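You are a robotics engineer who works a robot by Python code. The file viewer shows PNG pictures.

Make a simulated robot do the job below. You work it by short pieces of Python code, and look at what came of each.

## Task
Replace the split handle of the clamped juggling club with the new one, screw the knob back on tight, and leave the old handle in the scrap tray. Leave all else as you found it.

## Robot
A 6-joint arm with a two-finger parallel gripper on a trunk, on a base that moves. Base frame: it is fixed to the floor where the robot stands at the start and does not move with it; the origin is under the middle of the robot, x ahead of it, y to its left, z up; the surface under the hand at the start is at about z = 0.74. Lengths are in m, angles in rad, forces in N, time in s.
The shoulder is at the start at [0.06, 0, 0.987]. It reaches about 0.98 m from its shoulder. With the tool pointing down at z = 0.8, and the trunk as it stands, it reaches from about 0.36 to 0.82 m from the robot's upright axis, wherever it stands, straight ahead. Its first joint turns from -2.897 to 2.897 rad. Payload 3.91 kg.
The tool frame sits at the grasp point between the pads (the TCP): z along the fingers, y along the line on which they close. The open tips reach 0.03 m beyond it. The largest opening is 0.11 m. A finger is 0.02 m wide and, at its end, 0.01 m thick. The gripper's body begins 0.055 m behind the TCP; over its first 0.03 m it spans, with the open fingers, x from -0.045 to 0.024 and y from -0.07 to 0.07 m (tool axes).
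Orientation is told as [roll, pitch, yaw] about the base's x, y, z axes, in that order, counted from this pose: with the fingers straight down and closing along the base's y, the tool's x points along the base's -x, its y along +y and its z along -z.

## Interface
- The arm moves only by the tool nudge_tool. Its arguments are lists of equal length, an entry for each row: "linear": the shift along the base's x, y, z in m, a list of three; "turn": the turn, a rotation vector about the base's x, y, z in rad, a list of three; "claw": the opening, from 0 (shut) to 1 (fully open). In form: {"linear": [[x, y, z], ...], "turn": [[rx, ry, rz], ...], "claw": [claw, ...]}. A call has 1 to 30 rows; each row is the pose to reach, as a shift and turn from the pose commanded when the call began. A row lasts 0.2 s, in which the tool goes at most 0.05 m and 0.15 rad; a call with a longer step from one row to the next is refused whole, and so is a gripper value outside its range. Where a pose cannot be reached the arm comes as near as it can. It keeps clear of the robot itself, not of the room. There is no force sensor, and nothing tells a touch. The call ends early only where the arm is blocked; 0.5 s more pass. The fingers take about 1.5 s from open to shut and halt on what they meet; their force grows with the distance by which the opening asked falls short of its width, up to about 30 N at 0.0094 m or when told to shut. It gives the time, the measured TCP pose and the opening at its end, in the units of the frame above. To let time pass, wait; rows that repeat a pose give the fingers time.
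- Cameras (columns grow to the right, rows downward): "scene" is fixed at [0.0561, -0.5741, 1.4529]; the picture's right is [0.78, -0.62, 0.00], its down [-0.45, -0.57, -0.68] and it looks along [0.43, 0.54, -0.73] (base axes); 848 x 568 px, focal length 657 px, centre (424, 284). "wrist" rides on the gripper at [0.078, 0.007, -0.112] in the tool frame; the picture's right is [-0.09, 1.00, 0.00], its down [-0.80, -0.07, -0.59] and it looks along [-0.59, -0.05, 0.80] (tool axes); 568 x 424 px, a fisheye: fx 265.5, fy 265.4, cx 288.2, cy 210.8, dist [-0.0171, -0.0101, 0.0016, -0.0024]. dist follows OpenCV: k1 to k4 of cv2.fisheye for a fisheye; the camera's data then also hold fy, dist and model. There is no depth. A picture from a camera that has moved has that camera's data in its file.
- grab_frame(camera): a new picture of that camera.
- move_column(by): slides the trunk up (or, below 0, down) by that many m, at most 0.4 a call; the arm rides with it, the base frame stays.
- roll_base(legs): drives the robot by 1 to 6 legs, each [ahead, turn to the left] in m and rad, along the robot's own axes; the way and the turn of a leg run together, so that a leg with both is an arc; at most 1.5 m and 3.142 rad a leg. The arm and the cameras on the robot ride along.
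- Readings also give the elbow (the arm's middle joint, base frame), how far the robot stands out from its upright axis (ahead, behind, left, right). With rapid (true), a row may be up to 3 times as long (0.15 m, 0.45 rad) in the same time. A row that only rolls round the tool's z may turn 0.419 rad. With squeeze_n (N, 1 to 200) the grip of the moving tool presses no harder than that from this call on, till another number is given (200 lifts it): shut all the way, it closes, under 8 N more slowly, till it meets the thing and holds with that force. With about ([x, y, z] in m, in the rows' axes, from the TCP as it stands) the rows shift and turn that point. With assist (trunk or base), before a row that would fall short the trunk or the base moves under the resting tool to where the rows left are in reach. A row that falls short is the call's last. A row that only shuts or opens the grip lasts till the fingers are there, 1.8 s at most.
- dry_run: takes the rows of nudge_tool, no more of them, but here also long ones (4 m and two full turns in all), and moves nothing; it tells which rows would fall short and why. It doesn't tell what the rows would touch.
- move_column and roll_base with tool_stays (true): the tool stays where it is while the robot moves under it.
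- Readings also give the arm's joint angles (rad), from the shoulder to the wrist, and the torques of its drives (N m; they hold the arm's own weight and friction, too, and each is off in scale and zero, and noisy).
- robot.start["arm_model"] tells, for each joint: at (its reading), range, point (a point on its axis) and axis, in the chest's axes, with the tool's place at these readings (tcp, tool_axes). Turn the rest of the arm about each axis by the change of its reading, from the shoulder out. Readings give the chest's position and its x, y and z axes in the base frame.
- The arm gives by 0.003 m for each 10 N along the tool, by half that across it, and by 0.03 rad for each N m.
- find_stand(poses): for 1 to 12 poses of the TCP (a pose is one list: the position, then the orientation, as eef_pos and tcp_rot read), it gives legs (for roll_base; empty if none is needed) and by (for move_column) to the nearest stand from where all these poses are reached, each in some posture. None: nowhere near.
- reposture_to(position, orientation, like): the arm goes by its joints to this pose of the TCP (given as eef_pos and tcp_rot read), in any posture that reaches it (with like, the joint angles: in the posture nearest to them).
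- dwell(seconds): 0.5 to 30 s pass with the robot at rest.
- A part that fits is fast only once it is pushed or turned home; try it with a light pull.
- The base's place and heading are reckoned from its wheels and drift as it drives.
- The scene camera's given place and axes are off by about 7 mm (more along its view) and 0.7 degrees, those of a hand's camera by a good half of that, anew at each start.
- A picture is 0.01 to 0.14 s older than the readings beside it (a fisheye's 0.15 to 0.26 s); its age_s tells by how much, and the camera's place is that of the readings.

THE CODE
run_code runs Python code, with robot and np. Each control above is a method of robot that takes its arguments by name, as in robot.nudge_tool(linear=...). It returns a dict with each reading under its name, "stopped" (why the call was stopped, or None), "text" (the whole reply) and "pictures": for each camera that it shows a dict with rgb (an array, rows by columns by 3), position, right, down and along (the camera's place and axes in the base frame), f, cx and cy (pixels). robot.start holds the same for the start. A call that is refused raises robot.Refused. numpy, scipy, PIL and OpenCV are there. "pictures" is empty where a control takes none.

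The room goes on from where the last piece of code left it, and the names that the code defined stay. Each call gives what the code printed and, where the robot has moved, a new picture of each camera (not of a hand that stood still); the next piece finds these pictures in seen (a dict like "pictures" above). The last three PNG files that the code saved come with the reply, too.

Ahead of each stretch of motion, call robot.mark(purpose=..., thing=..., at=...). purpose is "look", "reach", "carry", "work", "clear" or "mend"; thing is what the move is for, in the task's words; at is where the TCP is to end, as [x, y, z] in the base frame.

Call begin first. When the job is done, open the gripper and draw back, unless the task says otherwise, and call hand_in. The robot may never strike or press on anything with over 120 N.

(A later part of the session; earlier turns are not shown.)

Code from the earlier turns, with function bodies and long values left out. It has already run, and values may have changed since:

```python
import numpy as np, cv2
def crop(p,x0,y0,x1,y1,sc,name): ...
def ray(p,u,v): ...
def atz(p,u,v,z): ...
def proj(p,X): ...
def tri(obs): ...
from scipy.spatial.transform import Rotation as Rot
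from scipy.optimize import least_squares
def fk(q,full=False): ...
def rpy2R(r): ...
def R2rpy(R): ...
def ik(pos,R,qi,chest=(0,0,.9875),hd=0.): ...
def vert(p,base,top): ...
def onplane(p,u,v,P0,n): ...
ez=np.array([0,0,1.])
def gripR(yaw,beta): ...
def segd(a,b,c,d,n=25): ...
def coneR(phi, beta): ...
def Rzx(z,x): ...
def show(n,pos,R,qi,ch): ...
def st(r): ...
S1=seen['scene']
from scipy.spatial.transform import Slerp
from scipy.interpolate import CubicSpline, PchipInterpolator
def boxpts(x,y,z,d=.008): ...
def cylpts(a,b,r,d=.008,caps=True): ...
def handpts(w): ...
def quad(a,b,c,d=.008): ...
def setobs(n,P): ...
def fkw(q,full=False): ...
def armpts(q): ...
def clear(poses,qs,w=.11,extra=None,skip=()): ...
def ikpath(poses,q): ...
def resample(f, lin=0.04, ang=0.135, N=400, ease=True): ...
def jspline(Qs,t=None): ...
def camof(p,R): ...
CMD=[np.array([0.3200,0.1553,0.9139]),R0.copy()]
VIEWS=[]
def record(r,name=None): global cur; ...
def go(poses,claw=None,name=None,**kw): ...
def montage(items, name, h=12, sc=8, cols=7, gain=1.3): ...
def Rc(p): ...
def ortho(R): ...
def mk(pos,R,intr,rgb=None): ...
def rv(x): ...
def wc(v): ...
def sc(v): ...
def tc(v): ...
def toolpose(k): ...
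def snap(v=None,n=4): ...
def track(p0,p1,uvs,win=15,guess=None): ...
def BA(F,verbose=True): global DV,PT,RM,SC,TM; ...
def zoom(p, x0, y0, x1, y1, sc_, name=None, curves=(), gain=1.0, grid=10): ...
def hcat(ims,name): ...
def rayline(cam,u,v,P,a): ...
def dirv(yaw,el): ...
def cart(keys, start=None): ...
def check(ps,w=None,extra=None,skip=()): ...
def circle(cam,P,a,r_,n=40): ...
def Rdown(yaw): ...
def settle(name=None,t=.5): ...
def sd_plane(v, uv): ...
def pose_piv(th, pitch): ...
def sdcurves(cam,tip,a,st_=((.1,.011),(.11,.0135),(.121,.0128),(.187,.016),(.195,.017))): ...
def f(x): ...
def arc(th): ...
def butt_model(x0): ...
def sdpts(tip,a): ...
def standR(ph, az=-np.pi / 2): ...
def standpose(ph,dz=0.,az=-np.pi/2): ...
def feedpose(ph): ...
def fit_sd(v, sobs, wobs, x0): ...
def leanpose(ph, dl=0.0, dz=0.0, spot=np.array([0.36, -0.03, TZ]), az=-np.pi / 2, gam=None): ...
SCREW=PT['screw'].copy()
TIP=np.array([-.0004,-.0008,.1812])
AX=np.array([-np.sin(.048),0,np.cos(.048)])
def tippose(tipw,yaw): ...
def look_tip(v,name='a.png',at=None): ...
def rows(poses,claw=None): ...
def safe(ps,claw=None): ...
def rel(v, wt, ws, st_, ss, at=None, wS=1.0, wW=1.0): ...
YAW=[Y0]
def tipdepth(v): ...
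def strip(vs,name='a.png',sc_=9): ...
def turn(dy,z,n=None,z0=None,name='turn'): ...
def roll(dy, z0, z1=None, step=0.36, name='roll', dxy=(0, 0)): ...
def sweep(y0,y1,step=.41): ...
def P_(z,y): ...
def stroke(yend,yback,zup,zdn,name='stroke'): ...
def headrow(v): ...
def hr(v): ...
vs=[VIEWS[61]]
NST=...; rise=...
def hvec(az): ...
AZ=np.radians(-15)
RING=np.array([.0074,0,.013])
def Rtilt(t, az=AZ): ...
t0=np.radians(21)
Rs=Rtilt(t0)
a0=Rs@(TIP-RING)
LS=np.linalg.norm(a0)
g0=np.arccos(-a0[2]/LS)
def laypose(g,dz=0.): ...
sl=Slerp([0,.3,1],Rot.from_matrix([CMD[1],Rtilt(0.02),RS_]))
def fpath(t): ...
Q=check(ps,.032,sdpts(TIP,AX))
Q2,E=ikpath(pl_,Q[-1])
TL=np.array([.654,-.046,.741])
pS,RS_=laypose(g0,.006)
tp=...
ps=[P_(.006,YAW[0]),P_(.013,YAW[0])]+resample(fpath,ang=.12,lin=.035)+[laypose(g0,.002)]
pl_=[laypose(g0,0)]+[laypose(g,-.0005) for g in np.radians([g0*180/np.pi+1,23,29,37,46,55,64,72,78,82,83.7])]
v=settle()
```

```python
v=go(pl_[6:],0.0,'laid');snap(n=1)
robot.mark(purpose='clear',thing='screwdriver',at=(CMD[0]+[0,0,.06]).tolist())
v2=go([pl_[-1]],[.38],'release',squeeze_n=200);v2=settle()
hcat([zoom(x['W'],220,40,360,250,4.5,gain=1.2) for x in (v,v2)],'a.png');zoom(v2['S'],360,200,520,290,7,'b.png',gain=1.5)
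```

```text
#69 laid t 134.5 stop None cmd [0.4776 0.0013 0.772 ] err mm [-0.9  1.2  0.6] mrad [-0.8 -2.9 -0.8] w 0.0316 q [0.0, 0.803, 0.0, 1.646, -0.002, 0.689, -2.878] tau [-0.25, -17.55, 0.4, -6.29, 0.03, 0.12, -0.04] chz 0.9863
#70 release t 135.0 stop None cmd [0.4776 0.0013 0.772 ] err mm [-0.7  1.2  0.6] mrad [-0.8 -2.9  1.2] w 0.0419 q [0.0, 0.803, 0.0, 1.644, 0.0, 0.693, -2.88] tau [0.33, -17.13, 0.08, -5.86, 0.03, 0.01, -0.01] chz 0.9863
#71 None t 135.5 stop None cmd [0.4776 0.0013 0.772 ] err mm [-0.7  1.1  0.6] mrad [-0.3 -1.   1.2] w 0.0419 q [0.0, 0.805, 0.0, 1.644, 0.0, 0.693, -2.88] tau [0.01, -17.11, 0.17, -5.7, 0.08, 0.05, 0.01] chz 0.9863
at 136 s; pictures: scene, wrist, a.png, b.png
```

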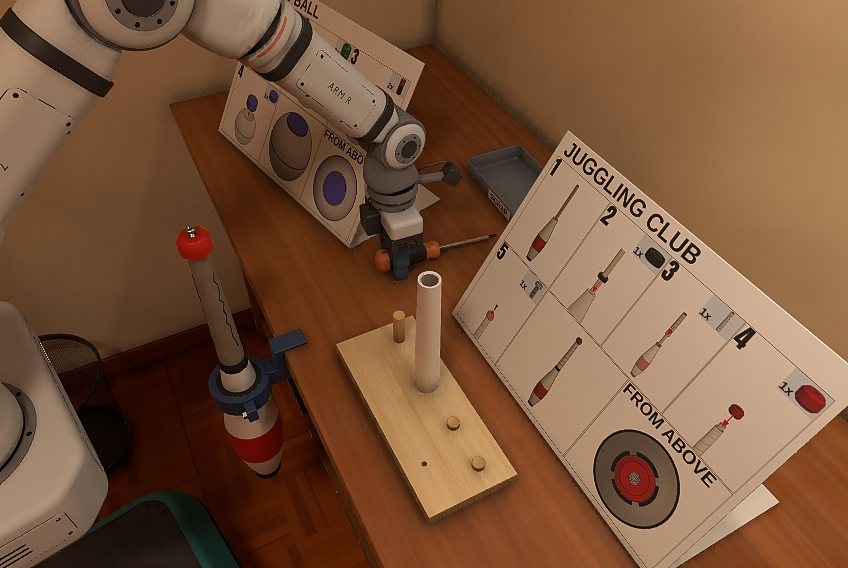

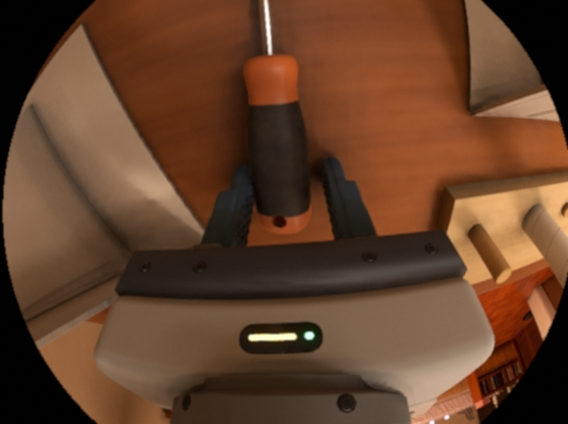

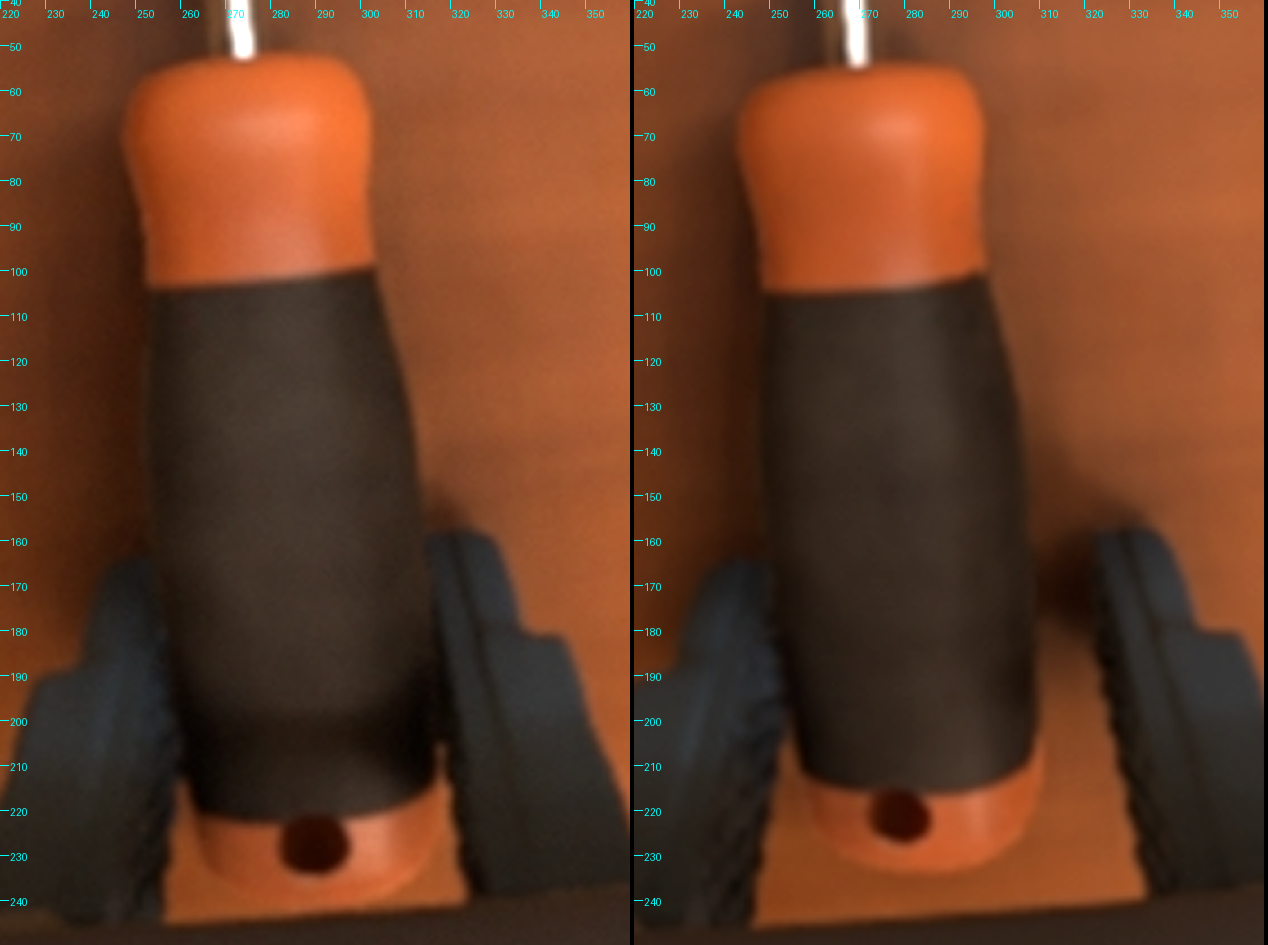

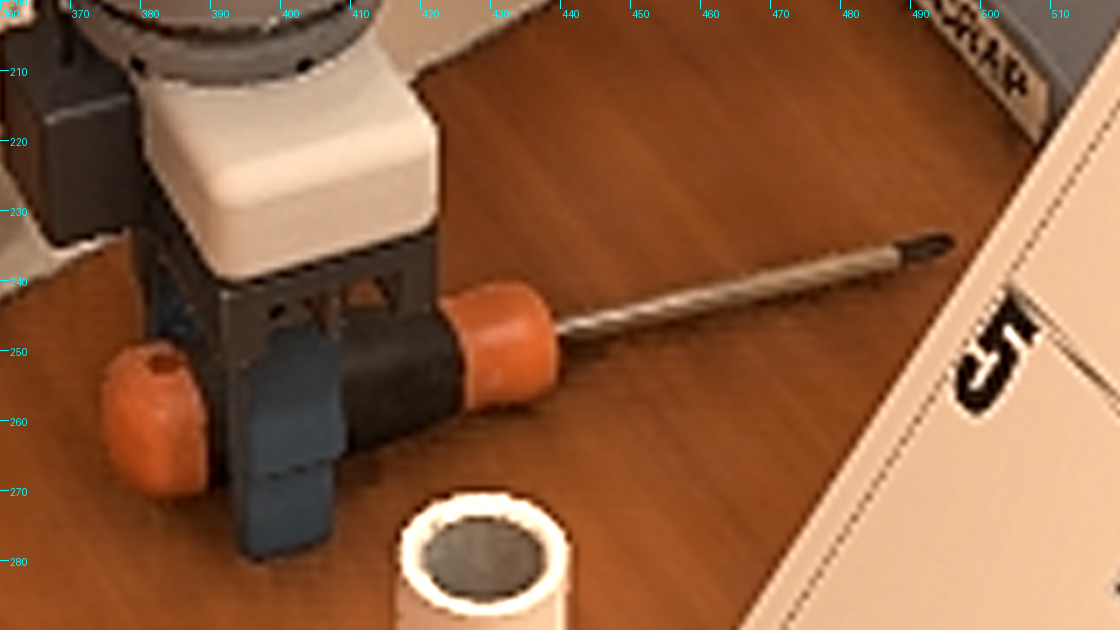

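```python
CX=np.array([SCREW[0],SCREW[1]])
def vcirc(cam,xy,z,r_,n=48): return circle(cam,np.array([xy[0],xy[1],z]),ez,r_,n)
KN=[(.9708,.0135),(.964,.018),(.954,.018),(.950,.015)]
c33=wc(VIEWS[33]);c41=wc(VIEWS[41])
hcat([zoom(S1,168,215,222,270,10,gain=1.5,curves=[vcirc(SC,CX,z,r_) for z,r_ in KN]),zoom(VIEWS[33]['W'],460,80,520,140,9,gain=1.3,curves=[vcirc(c33,CX,z,r_) for z,r_ in KN]),zoom(VIEWS[41]['W'],510,85,568,165,7,gain=1.3,curves=[vcirc(c41,CX,z,r_) for z,r_ in KN])],'a.png')
# new handle: top centre and foot
c43=wc(VIEWS[43]);c49=wc(VIEWS[49])
print(proj(c43,[.377,-.206,.95]),proj(c33,[.377,-.206,.95]))
hcat([zoom(S1,410,262,450,300,10,gain=1.1,grid=5),zoom(VIEWS[43]['W'],435,18,475,55,10,gain=1.1,grid=5),zoom(VIEWS[33]['W'],255,65,295,105,10,gain=1.1,grid=5)],'b.png')
hcat([zoom(S1,405,360,450,400,10,gain=1.2,grid=5),zoom(VIEWS[10]['W'],80,115,140,175,7,gain=1.1,grid=5),zoom(S1,210,345,260,395,8,gain=1.8,grid=5)],'c.png')
```

```text
[457.3347  34.2867] [272.0588  76.5643]
at 136 s; pictures: a.png, b.png, c.png
```

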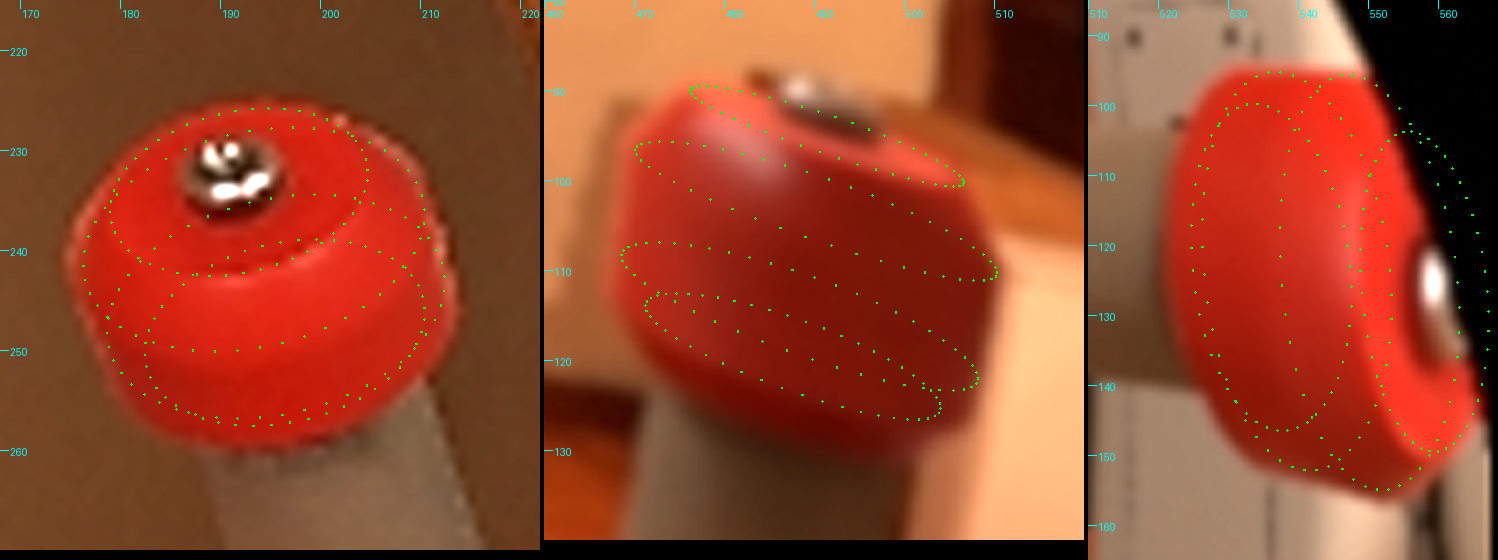

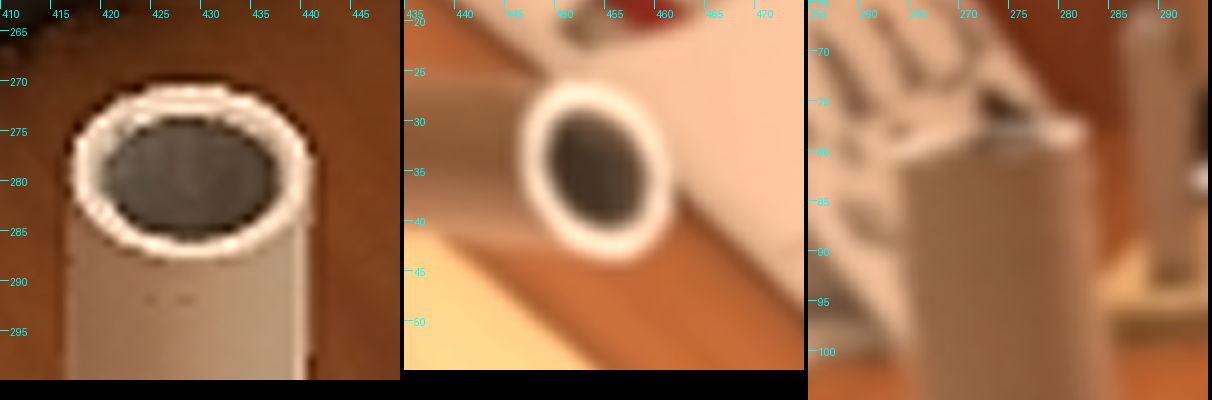

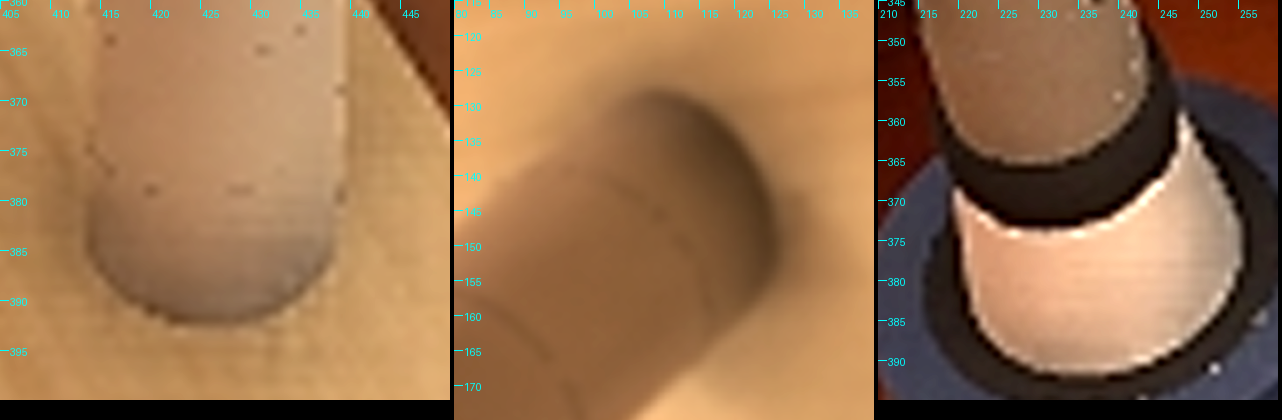

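```python
NT,e=tri([(SC,429.1,279.0),(c43,454.3,35.0),(c33,273.2,78.8)]);print('new top',NT,e)
def fitcircle(cam_pts,z=None,xy=None,x0=None):
    # horizontal circle through outline pixels; z or xy may be fixed
    def un(x):
        c=[*(xy if xy is not None else x[:2]),z if z is not None else x[2]];return np.array(c),x[3]
    def f(x):
        c,r_=un(x);return np.r_[[np.linalg.norm(atz(cam,u,w,c[2])[:2]-c[:2])-r_ for cam,u,w in cam_pts],1e-6*(x-x0)]
    r=least_squares(f,x0,x_scale=.001);c,r_=un(r.x);print(c,round(r_,4),(r.fun[:-4]*1000).round(1));return c,r_
print('new top outer');fitcircle([(SC,417.1,279),(SC,441.1,279),(SC,429,270.3),(SC,429,287.8)],z=NT[2],x0=np.r_[NT,.012])
print('new top inner');fitcircle([(SC,420.1,279.5),(SC,437.8,279.5),(SC,429,273.4),(SC,429,286)],z=NT[2]-.001,x0=np.r_[NT,.009])
c10=wc(VIEWS[10])
print('new foot');NF,_=fitcircle([(SC,413.5,383.5),(SC,438.7,382.5),(SC,426,392.3),(SC,417.5,389.8),(SC,435,389.3),(c10,109,128),(c10,120,133.3),(c10,125.8,148),(c10,124.5,155)],z=.7568,x0=np.r_[.377,-.206,.757,.016])
print('old foot');fitcircle([(SC,218.5,359),(SC,222.5,364),(SC,230,365.6),(SC,238,363.2),(SC,243,357)],xy=CX,x0=np.r_[CX,.74,.016])
print('old foot free');fitcircle([(SC,218.5,359),(SC,222.5,364),(SC,230,365.6),(SC,238,363.2),(SC,243,357),(SC,243.5,352)],z=.75,x0=np.r_[CX,.75,.016])
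zoom(VIEWS[4]['W'],150,5,360,100,6,'a.png',gain=1.4);hcat([zoom(VIEWS[41]['W'],25,85,105,250,6,gain=1.4),zoom(S1,460,135,550,225,8,gain=1.5)],'b.png')
```

```text
new top [ 0.3755 -0.2049  0.9463] [array([-0.9,  0.1]), array([ 0.8, -0.4]), array([0.2, 0.4])]
new top outer
[ 0.3764 -0.2053  0.9463] 0.0129 [-0.1 -0.1  0.1  0.1]
new top inner
[ 0.3763 -0.2052  0.9453] 0.0094 [ 0.1  0.1 -0.1 -0.1]
new foot
[ 0.376  -0.2049  0.7568] 0.0159 [ 0.3  0.3 -0.3  0.2 -0.1 -0.3  0.1 -0.1 -0.2]
old foot
[ 0.1998 -0.0146  0.7567] 0.0168 [ 0.3  0.2  0.2  0.2 -1. ]
old foot free
[ 0.2002 -0.0096  0.75  ] 0.0164 [ 0.2 -0.2 -0.1  0.3 -0.2  0. ]
at 136 s; pictures: a.png, b.png
```

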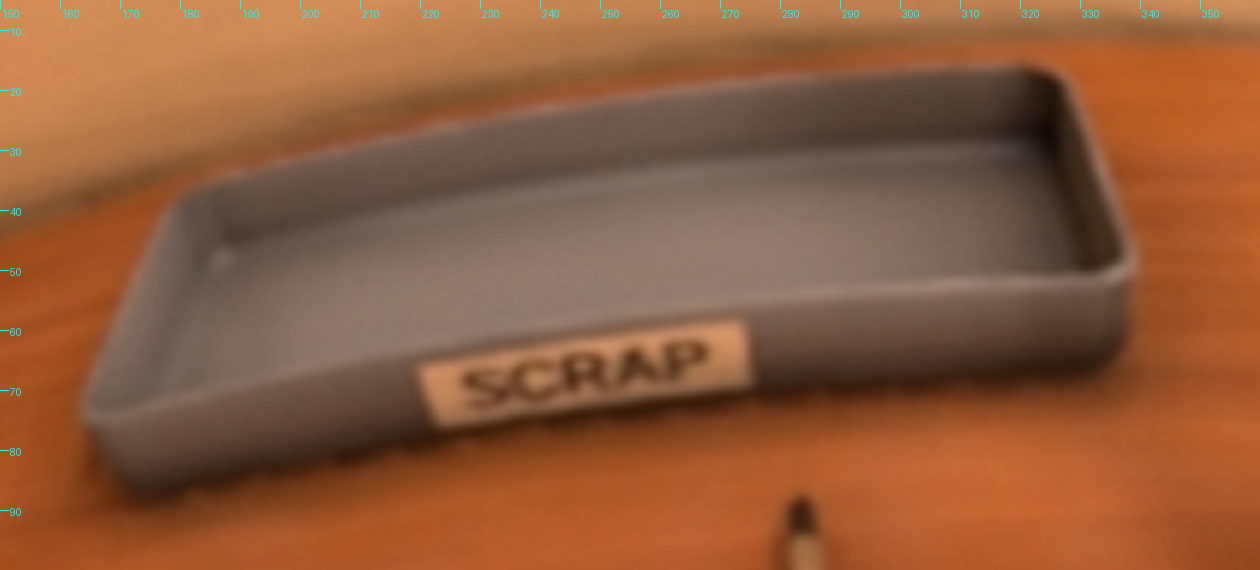

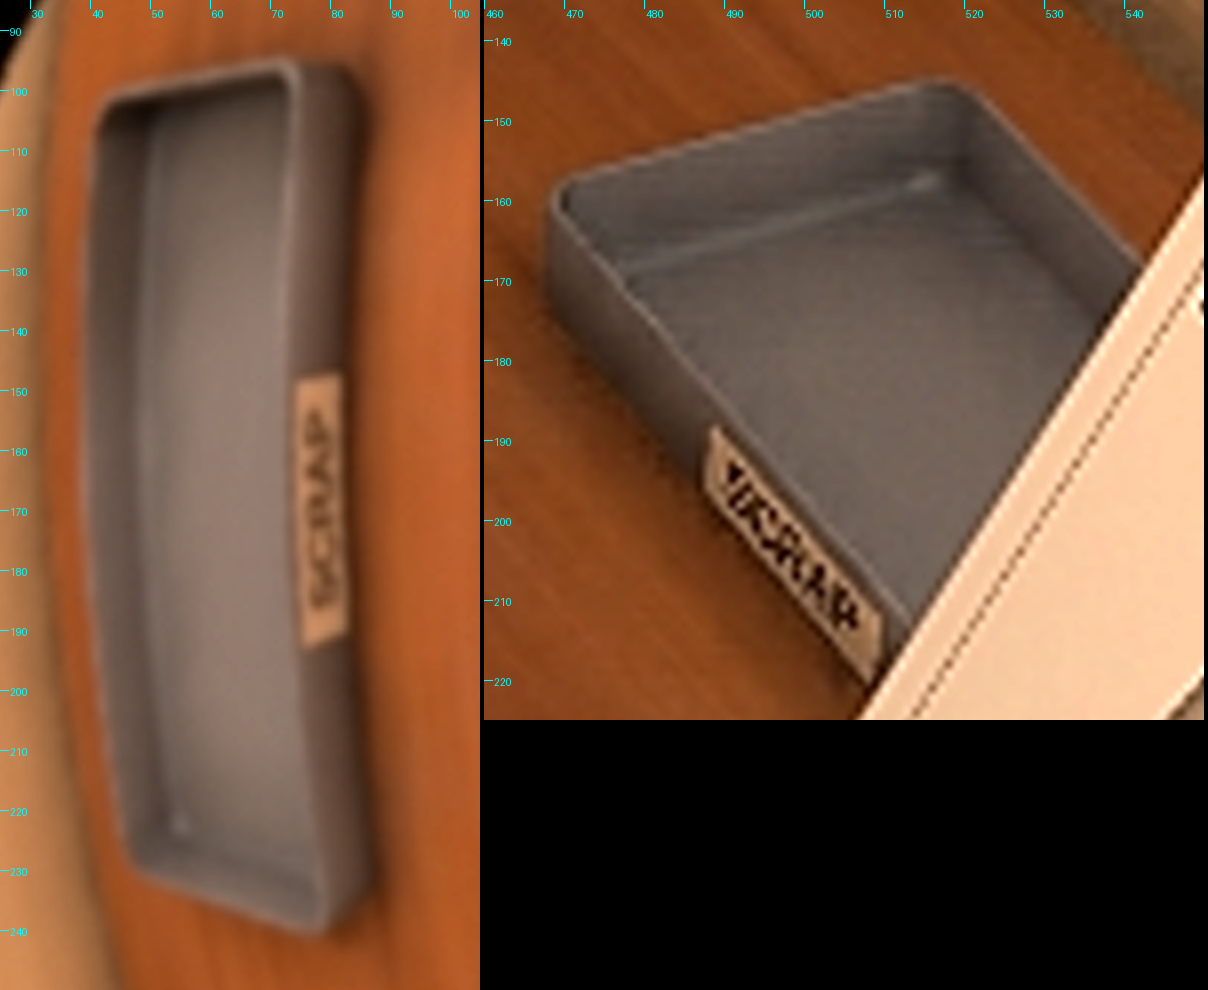

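```python
for nm,cam,pts in (('4',wc(VIEWS[4]),[(163,75.5),(180,37),(326,15.5),(339.5,50.5)]),('41',c41,[(79,241.5),(45.5,228.5),(41,102),(74,94)]),('S',SC,[(467.5,158.3),(519,144)])):
    print(nm,[atz(cam,u,w,.768)[:2].round(3).tolist() for u,w in pts])
setobs('new',cylpts([.3762,-.2051,.755],[.3762,-.2051,.947],.015,.005))
setobs('club',np.vstack([cylpts([*CX,.7],[*CX,.947],.015,.005),cylpts([*CX,.947],[*CX,.971],.019,.005),cylpts([*CX,.97],[*CX,.979],.005,.003),cylpts([*CX,.5],[*CX,.715],.042)]))
YK=2.2;KG=np.array([*CX,.980])+[-.0005,.001,0]
p0=CMD[0].copy();Rn=CMD[1].copy();lf=-Rn[:,1]*.0015
ps=[(p0+lf+[0,0,.004],Rn),(p0+lf+[0,0,.018],Rn)]
ps+=resample(cart([(p0+[-.015,0,.10],Rn),(np.array([.36,-.008,1.0]),Rdown(2.6)),(KG+[.035,0,.075],Rdown(YK+.05)),(KG+[0,0,.04],Rdown(YK))],start=ps[-1]),lin=.04)
Q=check(ps,.055);safe(ps,.5)
robot.mark(purpose='clear',thing='screwdriver',at=(p0+[0,0,.06]).tolist())
v=go(ps[:4],[.5]*4,'clear sd')
robot.mark(purpose='reach',thing='knob',at=KG.tolist())
v=go(ps[4:],.5,'over knob');v=settle()
c=wc(v);KN=[(.9712,.0138),(.965,.019),(.951,.019),(.9465,.0155)]
zoom(v['W'],230,120,345,235,9,'a.png',gain=1.2,curves=[vcirc(c,CX,z,r_) for z,r_ in KN]+[[proj(c,SCREW+[0,0,.0042])]])
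```

```text
4 [[0.722, 0.115], [0.823, 0.091], [0.773, -0.136], [0.671, -0.114]]
41 [[0.725, 0.117], [0.829, 0.09], [0.773, -0.137], [0.671, -0.117]]
S [[0.723, 0.118], [0.826, 0.095]]
rows 15 ikerr 0.0 qmin [-0.   -0.17  0.    1.64 -0.    0.7  -2.88] qmax [ 0.05  0.8   0.    2.3  -0.    1.11 -2.25] maxstep [0.01 0.1  0.   0.11 0.   0.05 0.1 ]
{('hand', 'board'): (0.076, 1), ('hand', 'cardA'): (0.089, 0), ('hand', 'cardB'): (0.024, 0), ('hand', 'table'): (0.007, 0), ('arm', 'cardB'): (0.052, 0), ('hand', 'club'): (0.021, 14)}
every row is in reach
#72 clear sd t 136.8 stop None cmd [0.4702 0.002  0.8445] err mm [0.4 0.8 1. ] mrad [-0.8 -2.9  1.2] w 0.0548 q [-0.003, 0.667, 0.0, 1.663, 0.0, 0.81, -2.876] tau [0.06, -16.82, 0.26, -6.1, 0.02, 0.08, 0.03] chz 0.9862
#73 over knob t 139.4 stop None cmd [ 0.1993 -0.0136  1.02  ] err mm [-1.8  0.4  0.1] mrad [3.2 2.4 5. ] w 0.0548 q [0.051, -0.18, 0.0, 2.304, 0.003, 1.018, -2.255] tau [-0.2, -4.74, 0.45, -7.1, 0.02, 0.17, 0.02] chz 0.9863
#74 None t 139.9 stop None cmd [ 0.1993 -0.0136  1.02  ] err mm [-2.2  0.4 -0.1] mrad [3.2 2.4 5. ] w 0.0548 q [0.051, -0.18, 0.0, 2.306, 0.003, 1.018, -2.257] tau [-0.21, -4.08, 0.33, -7.06, 0.05, 0.16, 0.11] chz 0.9863
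at 140 s; pictures: scene, wrist, a.png
```

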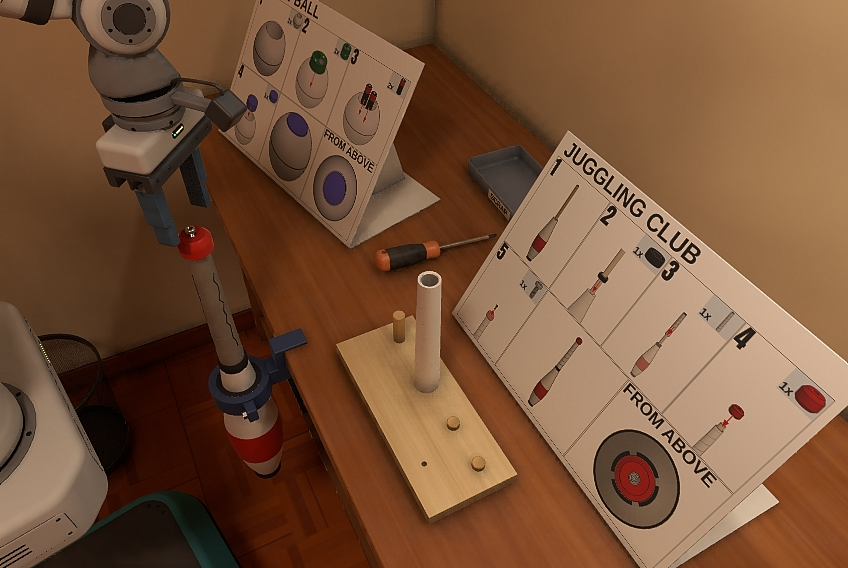

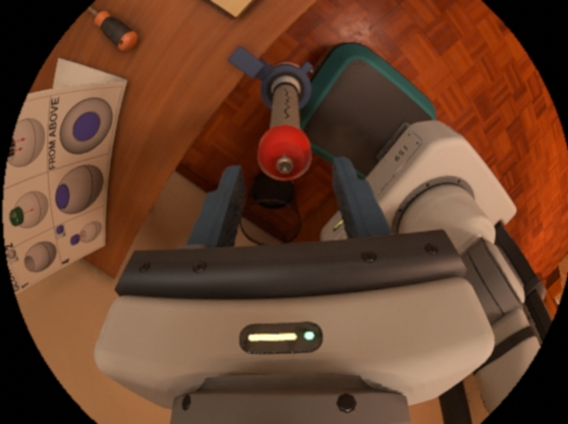

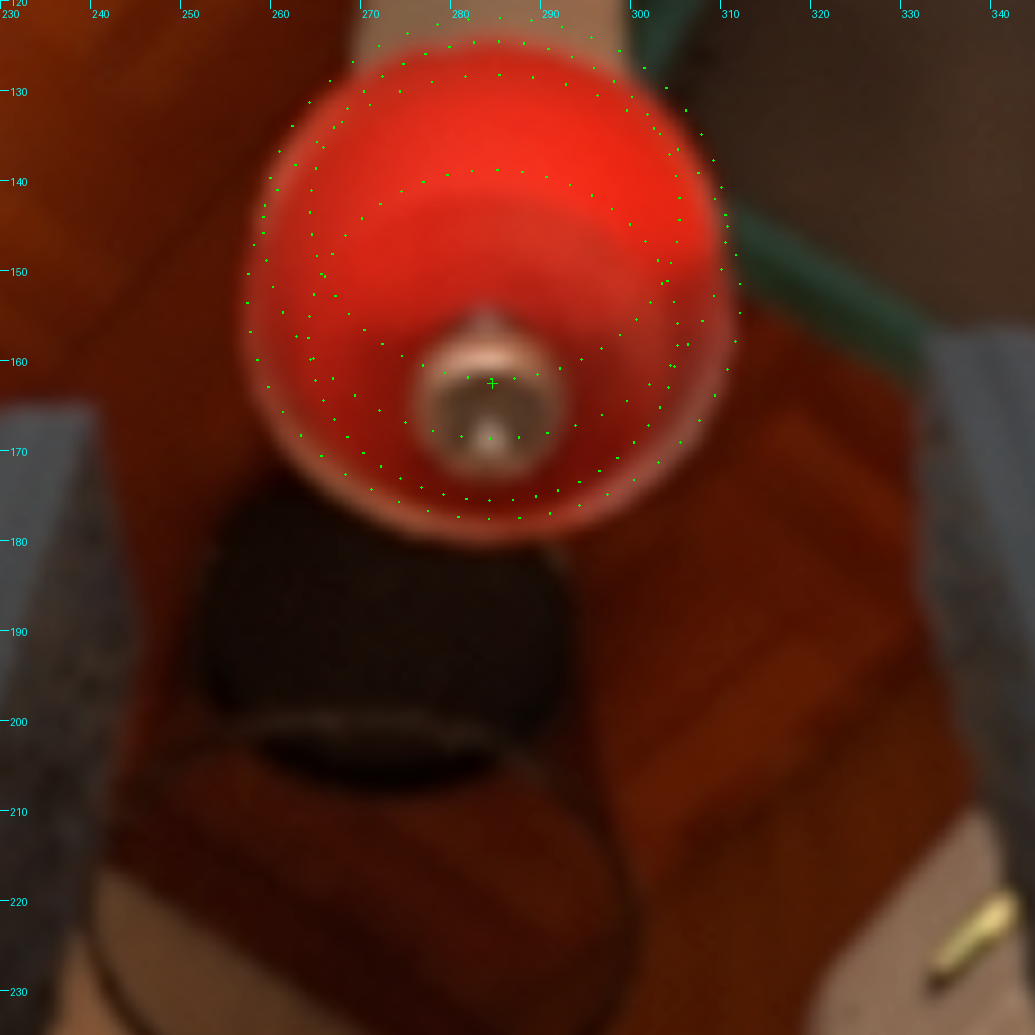

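```python
def toolxy(v,u,w,zt):
    o,d=ray(tc(v),u,w);return o+d*(zt-o[2])/d[2]
k1=toolxy(v,284.3,160.5,1.02-.9712);k2=toolxy(v,284.2,166.0,1.02-.9784);print(k1,k2)
# outline fit of the two rims of the band
def f(x):
    o=[]
    for u,w,z in ((256.5,156,.965),(312,156,.965),(284,180.8,.965),(264,173,.965),(304.5,173,.965),(284,124,.951),(268,130,.951),(301,129.5,.951)):
        o.append(np.linalg.norm(toolxy(v,u,w,1.02-z)[:2]-x[:2])-x[2])
    return o
r=least_squares(f,[0,0,.019],x_scale=.001);print(r.x,r.fun*1000)
koff=np.r_[(r.x[:2]+k1[:2])/2,0];KG=np.array([*CMD[0][:2],.980])+CMD[1]@koff;print(KG)
```

```text
[ 0.0009 -0.0019  0.0488] [ 0.0004 -0.002   0.0416]
[ 0.0008 -0.002   0.0194] [-0.0186 -0.1305  0.03    0.1024 -0.0315  0.2082 -0.2559  0.0959]
[ 0.2014 -0.0131  0.98  ]
at 140 s; pictures: none, as the robot has not moved
```

```python
Rk=Rdown(YK)
robot.mark(purpose='reach',thing='knob',at=KG.tolist())
v=go([(KG+[0,0,z],Rk) for z in (.031,.017,.006,0)],.5,'at knob');v=settle()
c=tc(v);KT=[(.98-z,r_) for z,r_ in ((.9712,.0138),(.965,.0194),(.951,.0194))]
zoom(v['W'],230,130,345,235,9,'a.png',gain=1.2,curves=[circle(c,np.array([0,0,z]),ez,r_) for z,r_ in KT]+[[proj(c,[0,0,.0016])]])
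```

```text
#75 at knob t 141.0 stop None cmd [ 0.2014 -0.0131  0.98  ] err mm [-0.4 -1.1 -1.1] mrad [3.2 2.4 5. ] w 0.0548 q [0.049, -0.11, 0.0, 2.365, 0.003, 0.888, -2.255] tau [-0.28, -4.92, 0.96, -6.71, 0.05, -0.02, 0.01] chz 0.9863
#76 None t 141.5 stop None cmd [ 0.2014 -0.0131  0.98  ] err mm [-0.6 -1.1 -1. ] mrad [3.2 2.4 5. ] w 0.0548 q [0.049, -0.11, 0.0, 2.365, 0.003, 0.888, -2.255] tau [0.03, -5.06, 0.46, -6.66, 0.03, 0.07, -0.01] chz 0.9863
at 142 s; pictures: scene, wrist, a.png
```

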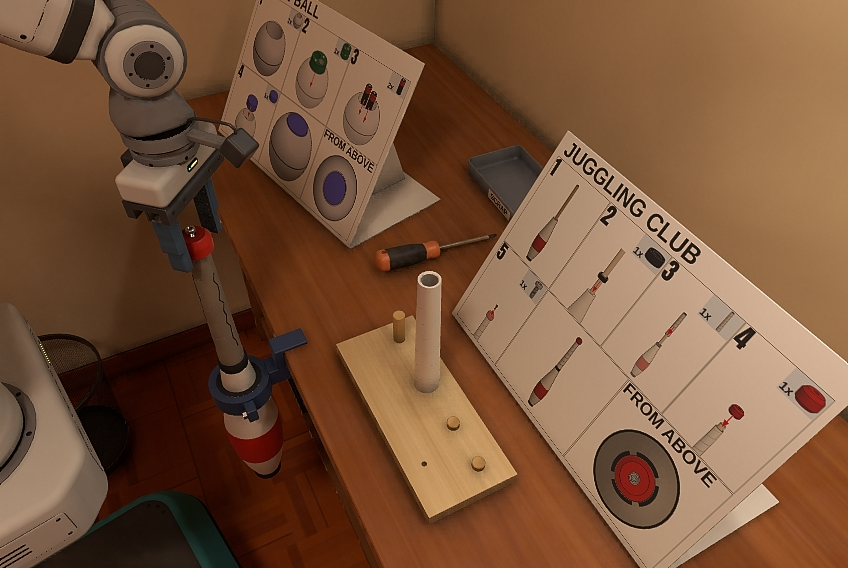

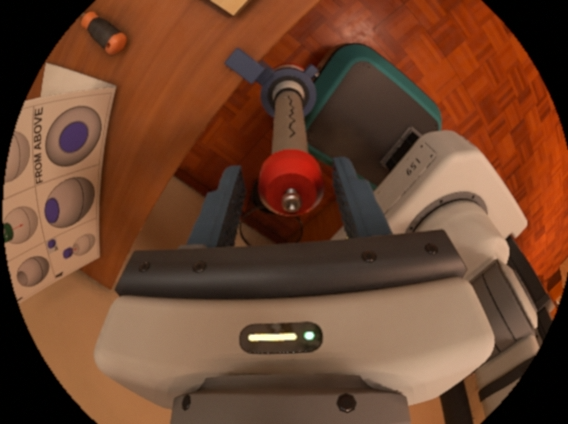

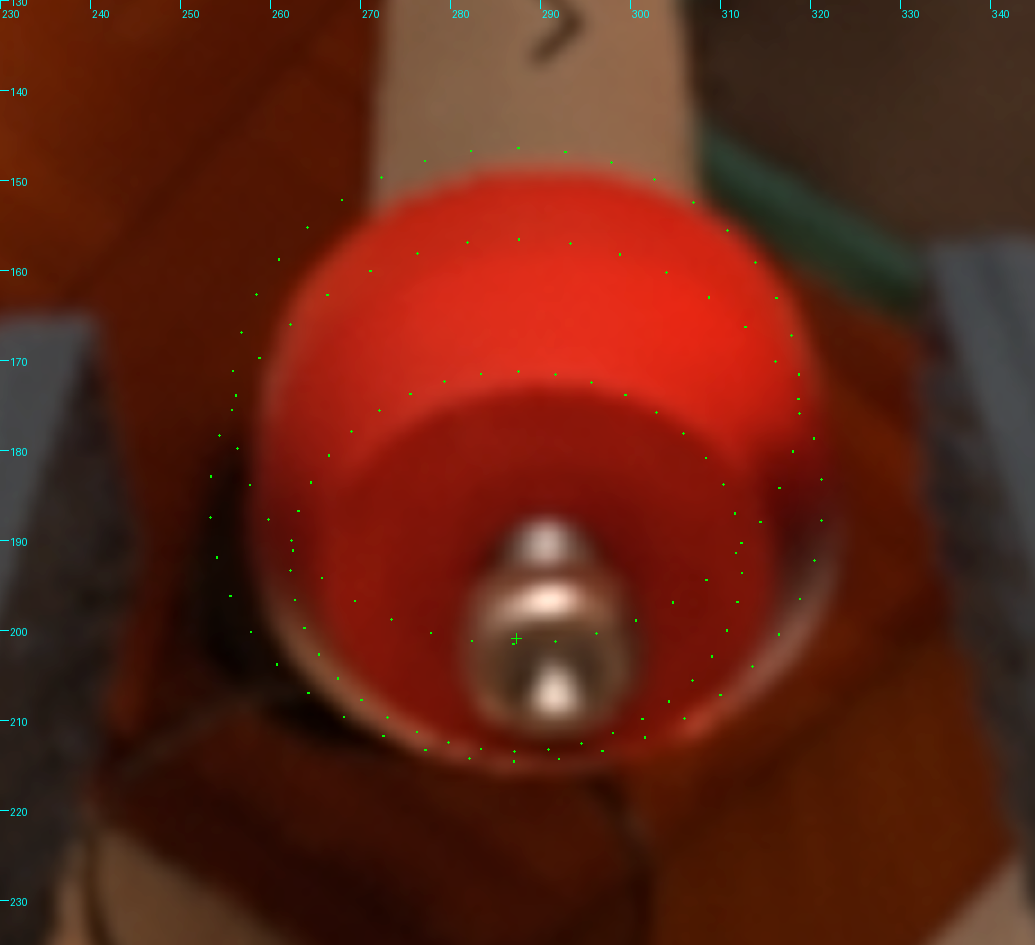

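```python
KG=KG+Rk@[-.0008,.0014,0];print(KG)
v=go([(KG,Rk),(KG,Rk)],[.5,0.],'grip knob',squeeze_n=20);snap()
robot.mark(purpose='work',thing='knob',at=(KG+[0,0,.04]).tolist())
v2=go([(KG+[0,0,.002],Rk),(KG+[0,0,.004],Rk)],0.,'pull knob');v2=settle()
hcat([zoom(x['W'],240,135,335,230,6,gain=1.2) for x in (v,v2)],'a.png');hcat([zoom(x['S'],160,205,230,285,8,gain=1.6) for x in (v,v2)],'b.png')
```

```text
[ 0.1998 -0.0133  0.98  ]
#77 grip knob t 142.9 stop None cmd [ 0.1998 -0.0133  0.98  ] err mm [-1.6 -0.7 -0.8] mrad [ 1.6  1.2 -3. ] w 0.0366 q [0.049, -0.115, 0.0, 2.368, 0.003, 0.89, -2.248] tau [0.33, -5.37, 0.09, -6.94, 0.05, 0.12, 0.05] chz 0.9863
#78 pull knob t 143.6 stop None cmd [ 0.1998 -0.0133  0.984 ] err mm [ 0.6  0.2 -0.6] mrad [ 1.6  1.2 -3. ] w 0.0366 q [0.051, -0.119, 0.0, 2.361, 0.003, 0.901, -2.25] tau [-0.38, -5.91, -0.25, -6.77, -0.04, 0.03, 0.04] chz 0.9863
#79 None t 144.1 stop None cmd [ 0.1998 -0.0133  0.984 ] err mm [ 0.6  0.3 -0.3] mrad [ 1.6  1.2 -3. ] w 0.0366 q [0.051, -0.119, 0.0, 2.361, 0.003, 0.902, -2.248] tau [-0.4, -5.32, -0.13, -6.49, 0.0, 0.02, 0.1] chz 0.9863
at 144 s; pictures: scene, wrist, a.png, b.png
```

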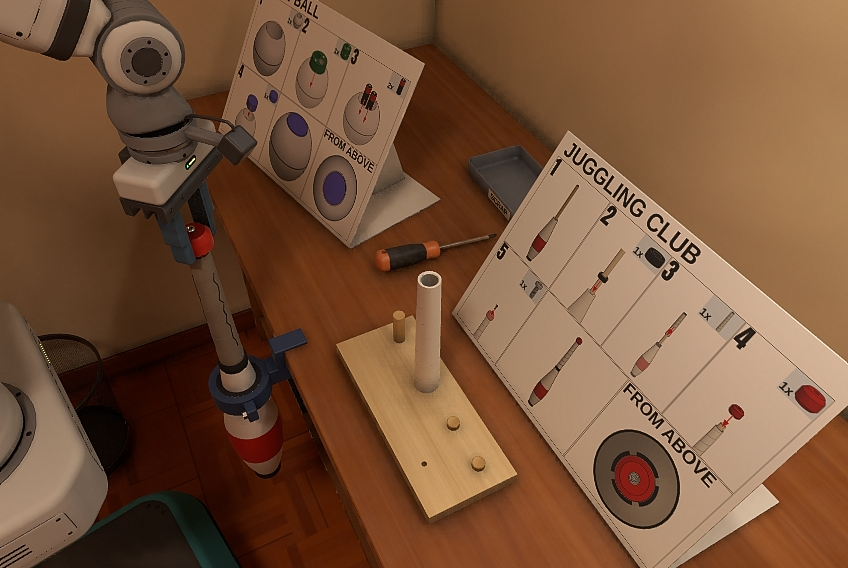

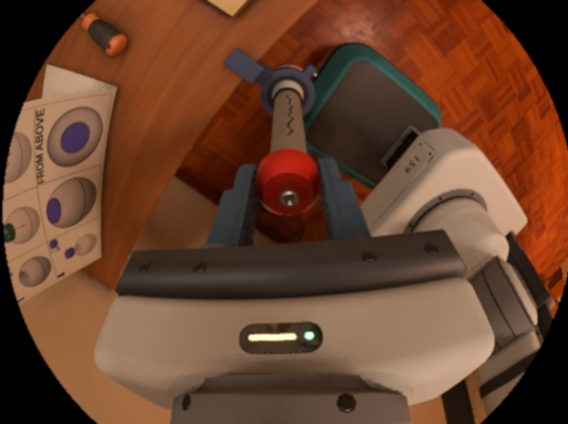

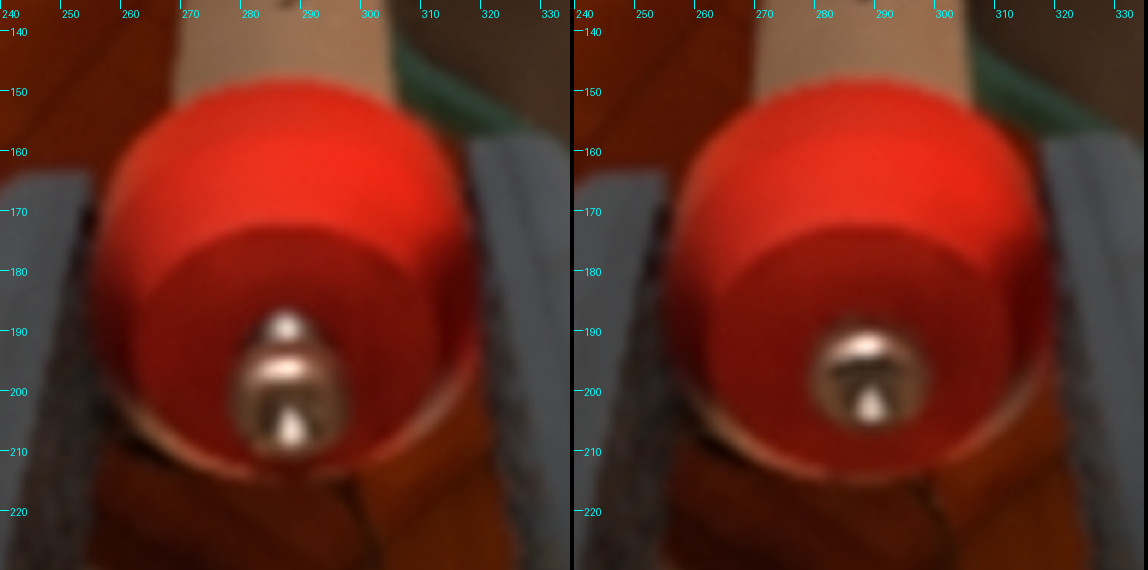

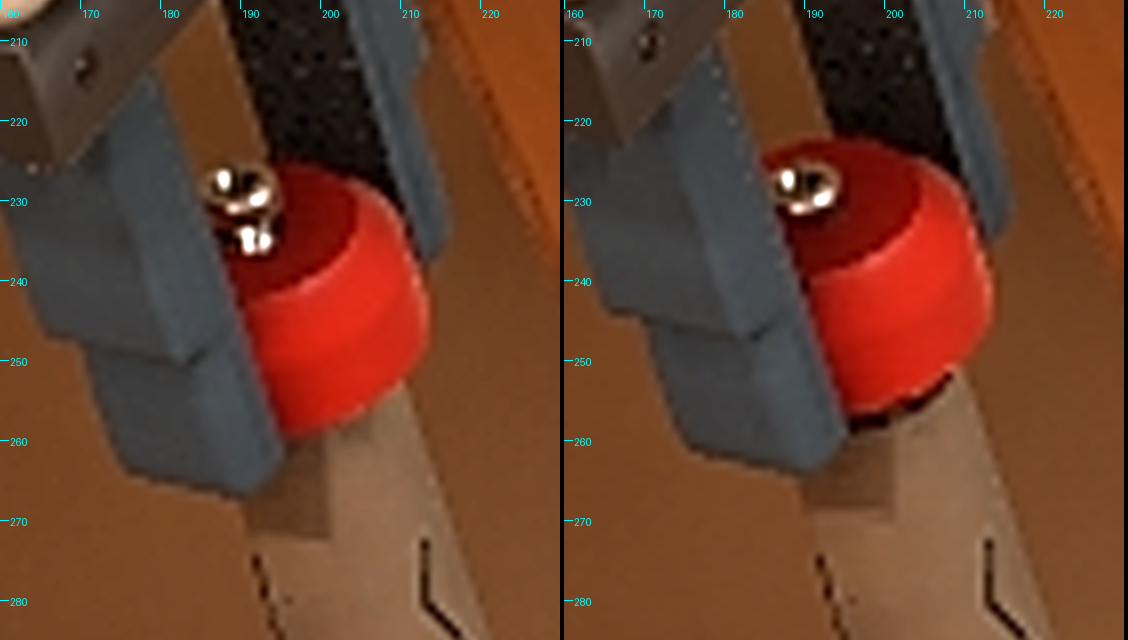

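```python
v=go([(KG+[0,0,.006],Rk),(KG+[0,0,.008],Rk)],0.,'pull knob 2');snap(n=1)
ez_=v['read'][0][2]-CMD[0][2]
if ez_>-.002:
    v2=go([(KG+[0,0,z],Rk) for z in (.012,.019,.028,.036,.04)],0.,'knob up');v2=settle()
    hcat([zoom(x['W'],240,105,335,230,6,gain=1.2) for x in (v,v2)],'a.png');hcat([zoom(x['S'],150,185,230,285,8,gain=1.6) for x in (v,v2)],'b.png')
```

```text
#80 pull knob 2 t 144.9 stop None cmd [ 0.1998 -0.0133  0.988 ] err mm [-0.1 -0.4 -0.6] mrad [ 1.6  1.2 -3. ] w 0.0366 q [0.051, -0.126, 0.0, 2.354, 0.003, 0.916, -2.248] tau [-0.54, -5.4, 0.62, -7.63, 0.01, 0.1, 0.04] chz 0.9863
#81 knob up t 146.3 stop None cmd [ 0.1998 -0.0133  1.02  ] err mm [ 0.6 -0.3 -0.4] mrad [ 1.6  1.2 -3. ] w 0.0366 q [0.051, -0.171, 0.0, 2.297, 0.003, 1.018, -2.248] tau [-0.28, -5.35, 0.2, -6.89, 0.07, 0.14, 0.03] chz 0.9863
#82 None t 146.8 stop None cmd [ 0.1998 -0.0133  1.02  ] err mm [ 0.6 -0.4 -0.3] mrad [ 1.6  1.2 -3. ] w 0.0366 q [0.051, -0.171, 0.0, 2.297, 0.003, 1.018, -2.248] tau [-0.56, -4.42, 0.06, -6.83, 0.0, 0.03, 0.09] chz 0.9863
at 147 s; pictures: scene, wrist, a.png, b.png
```

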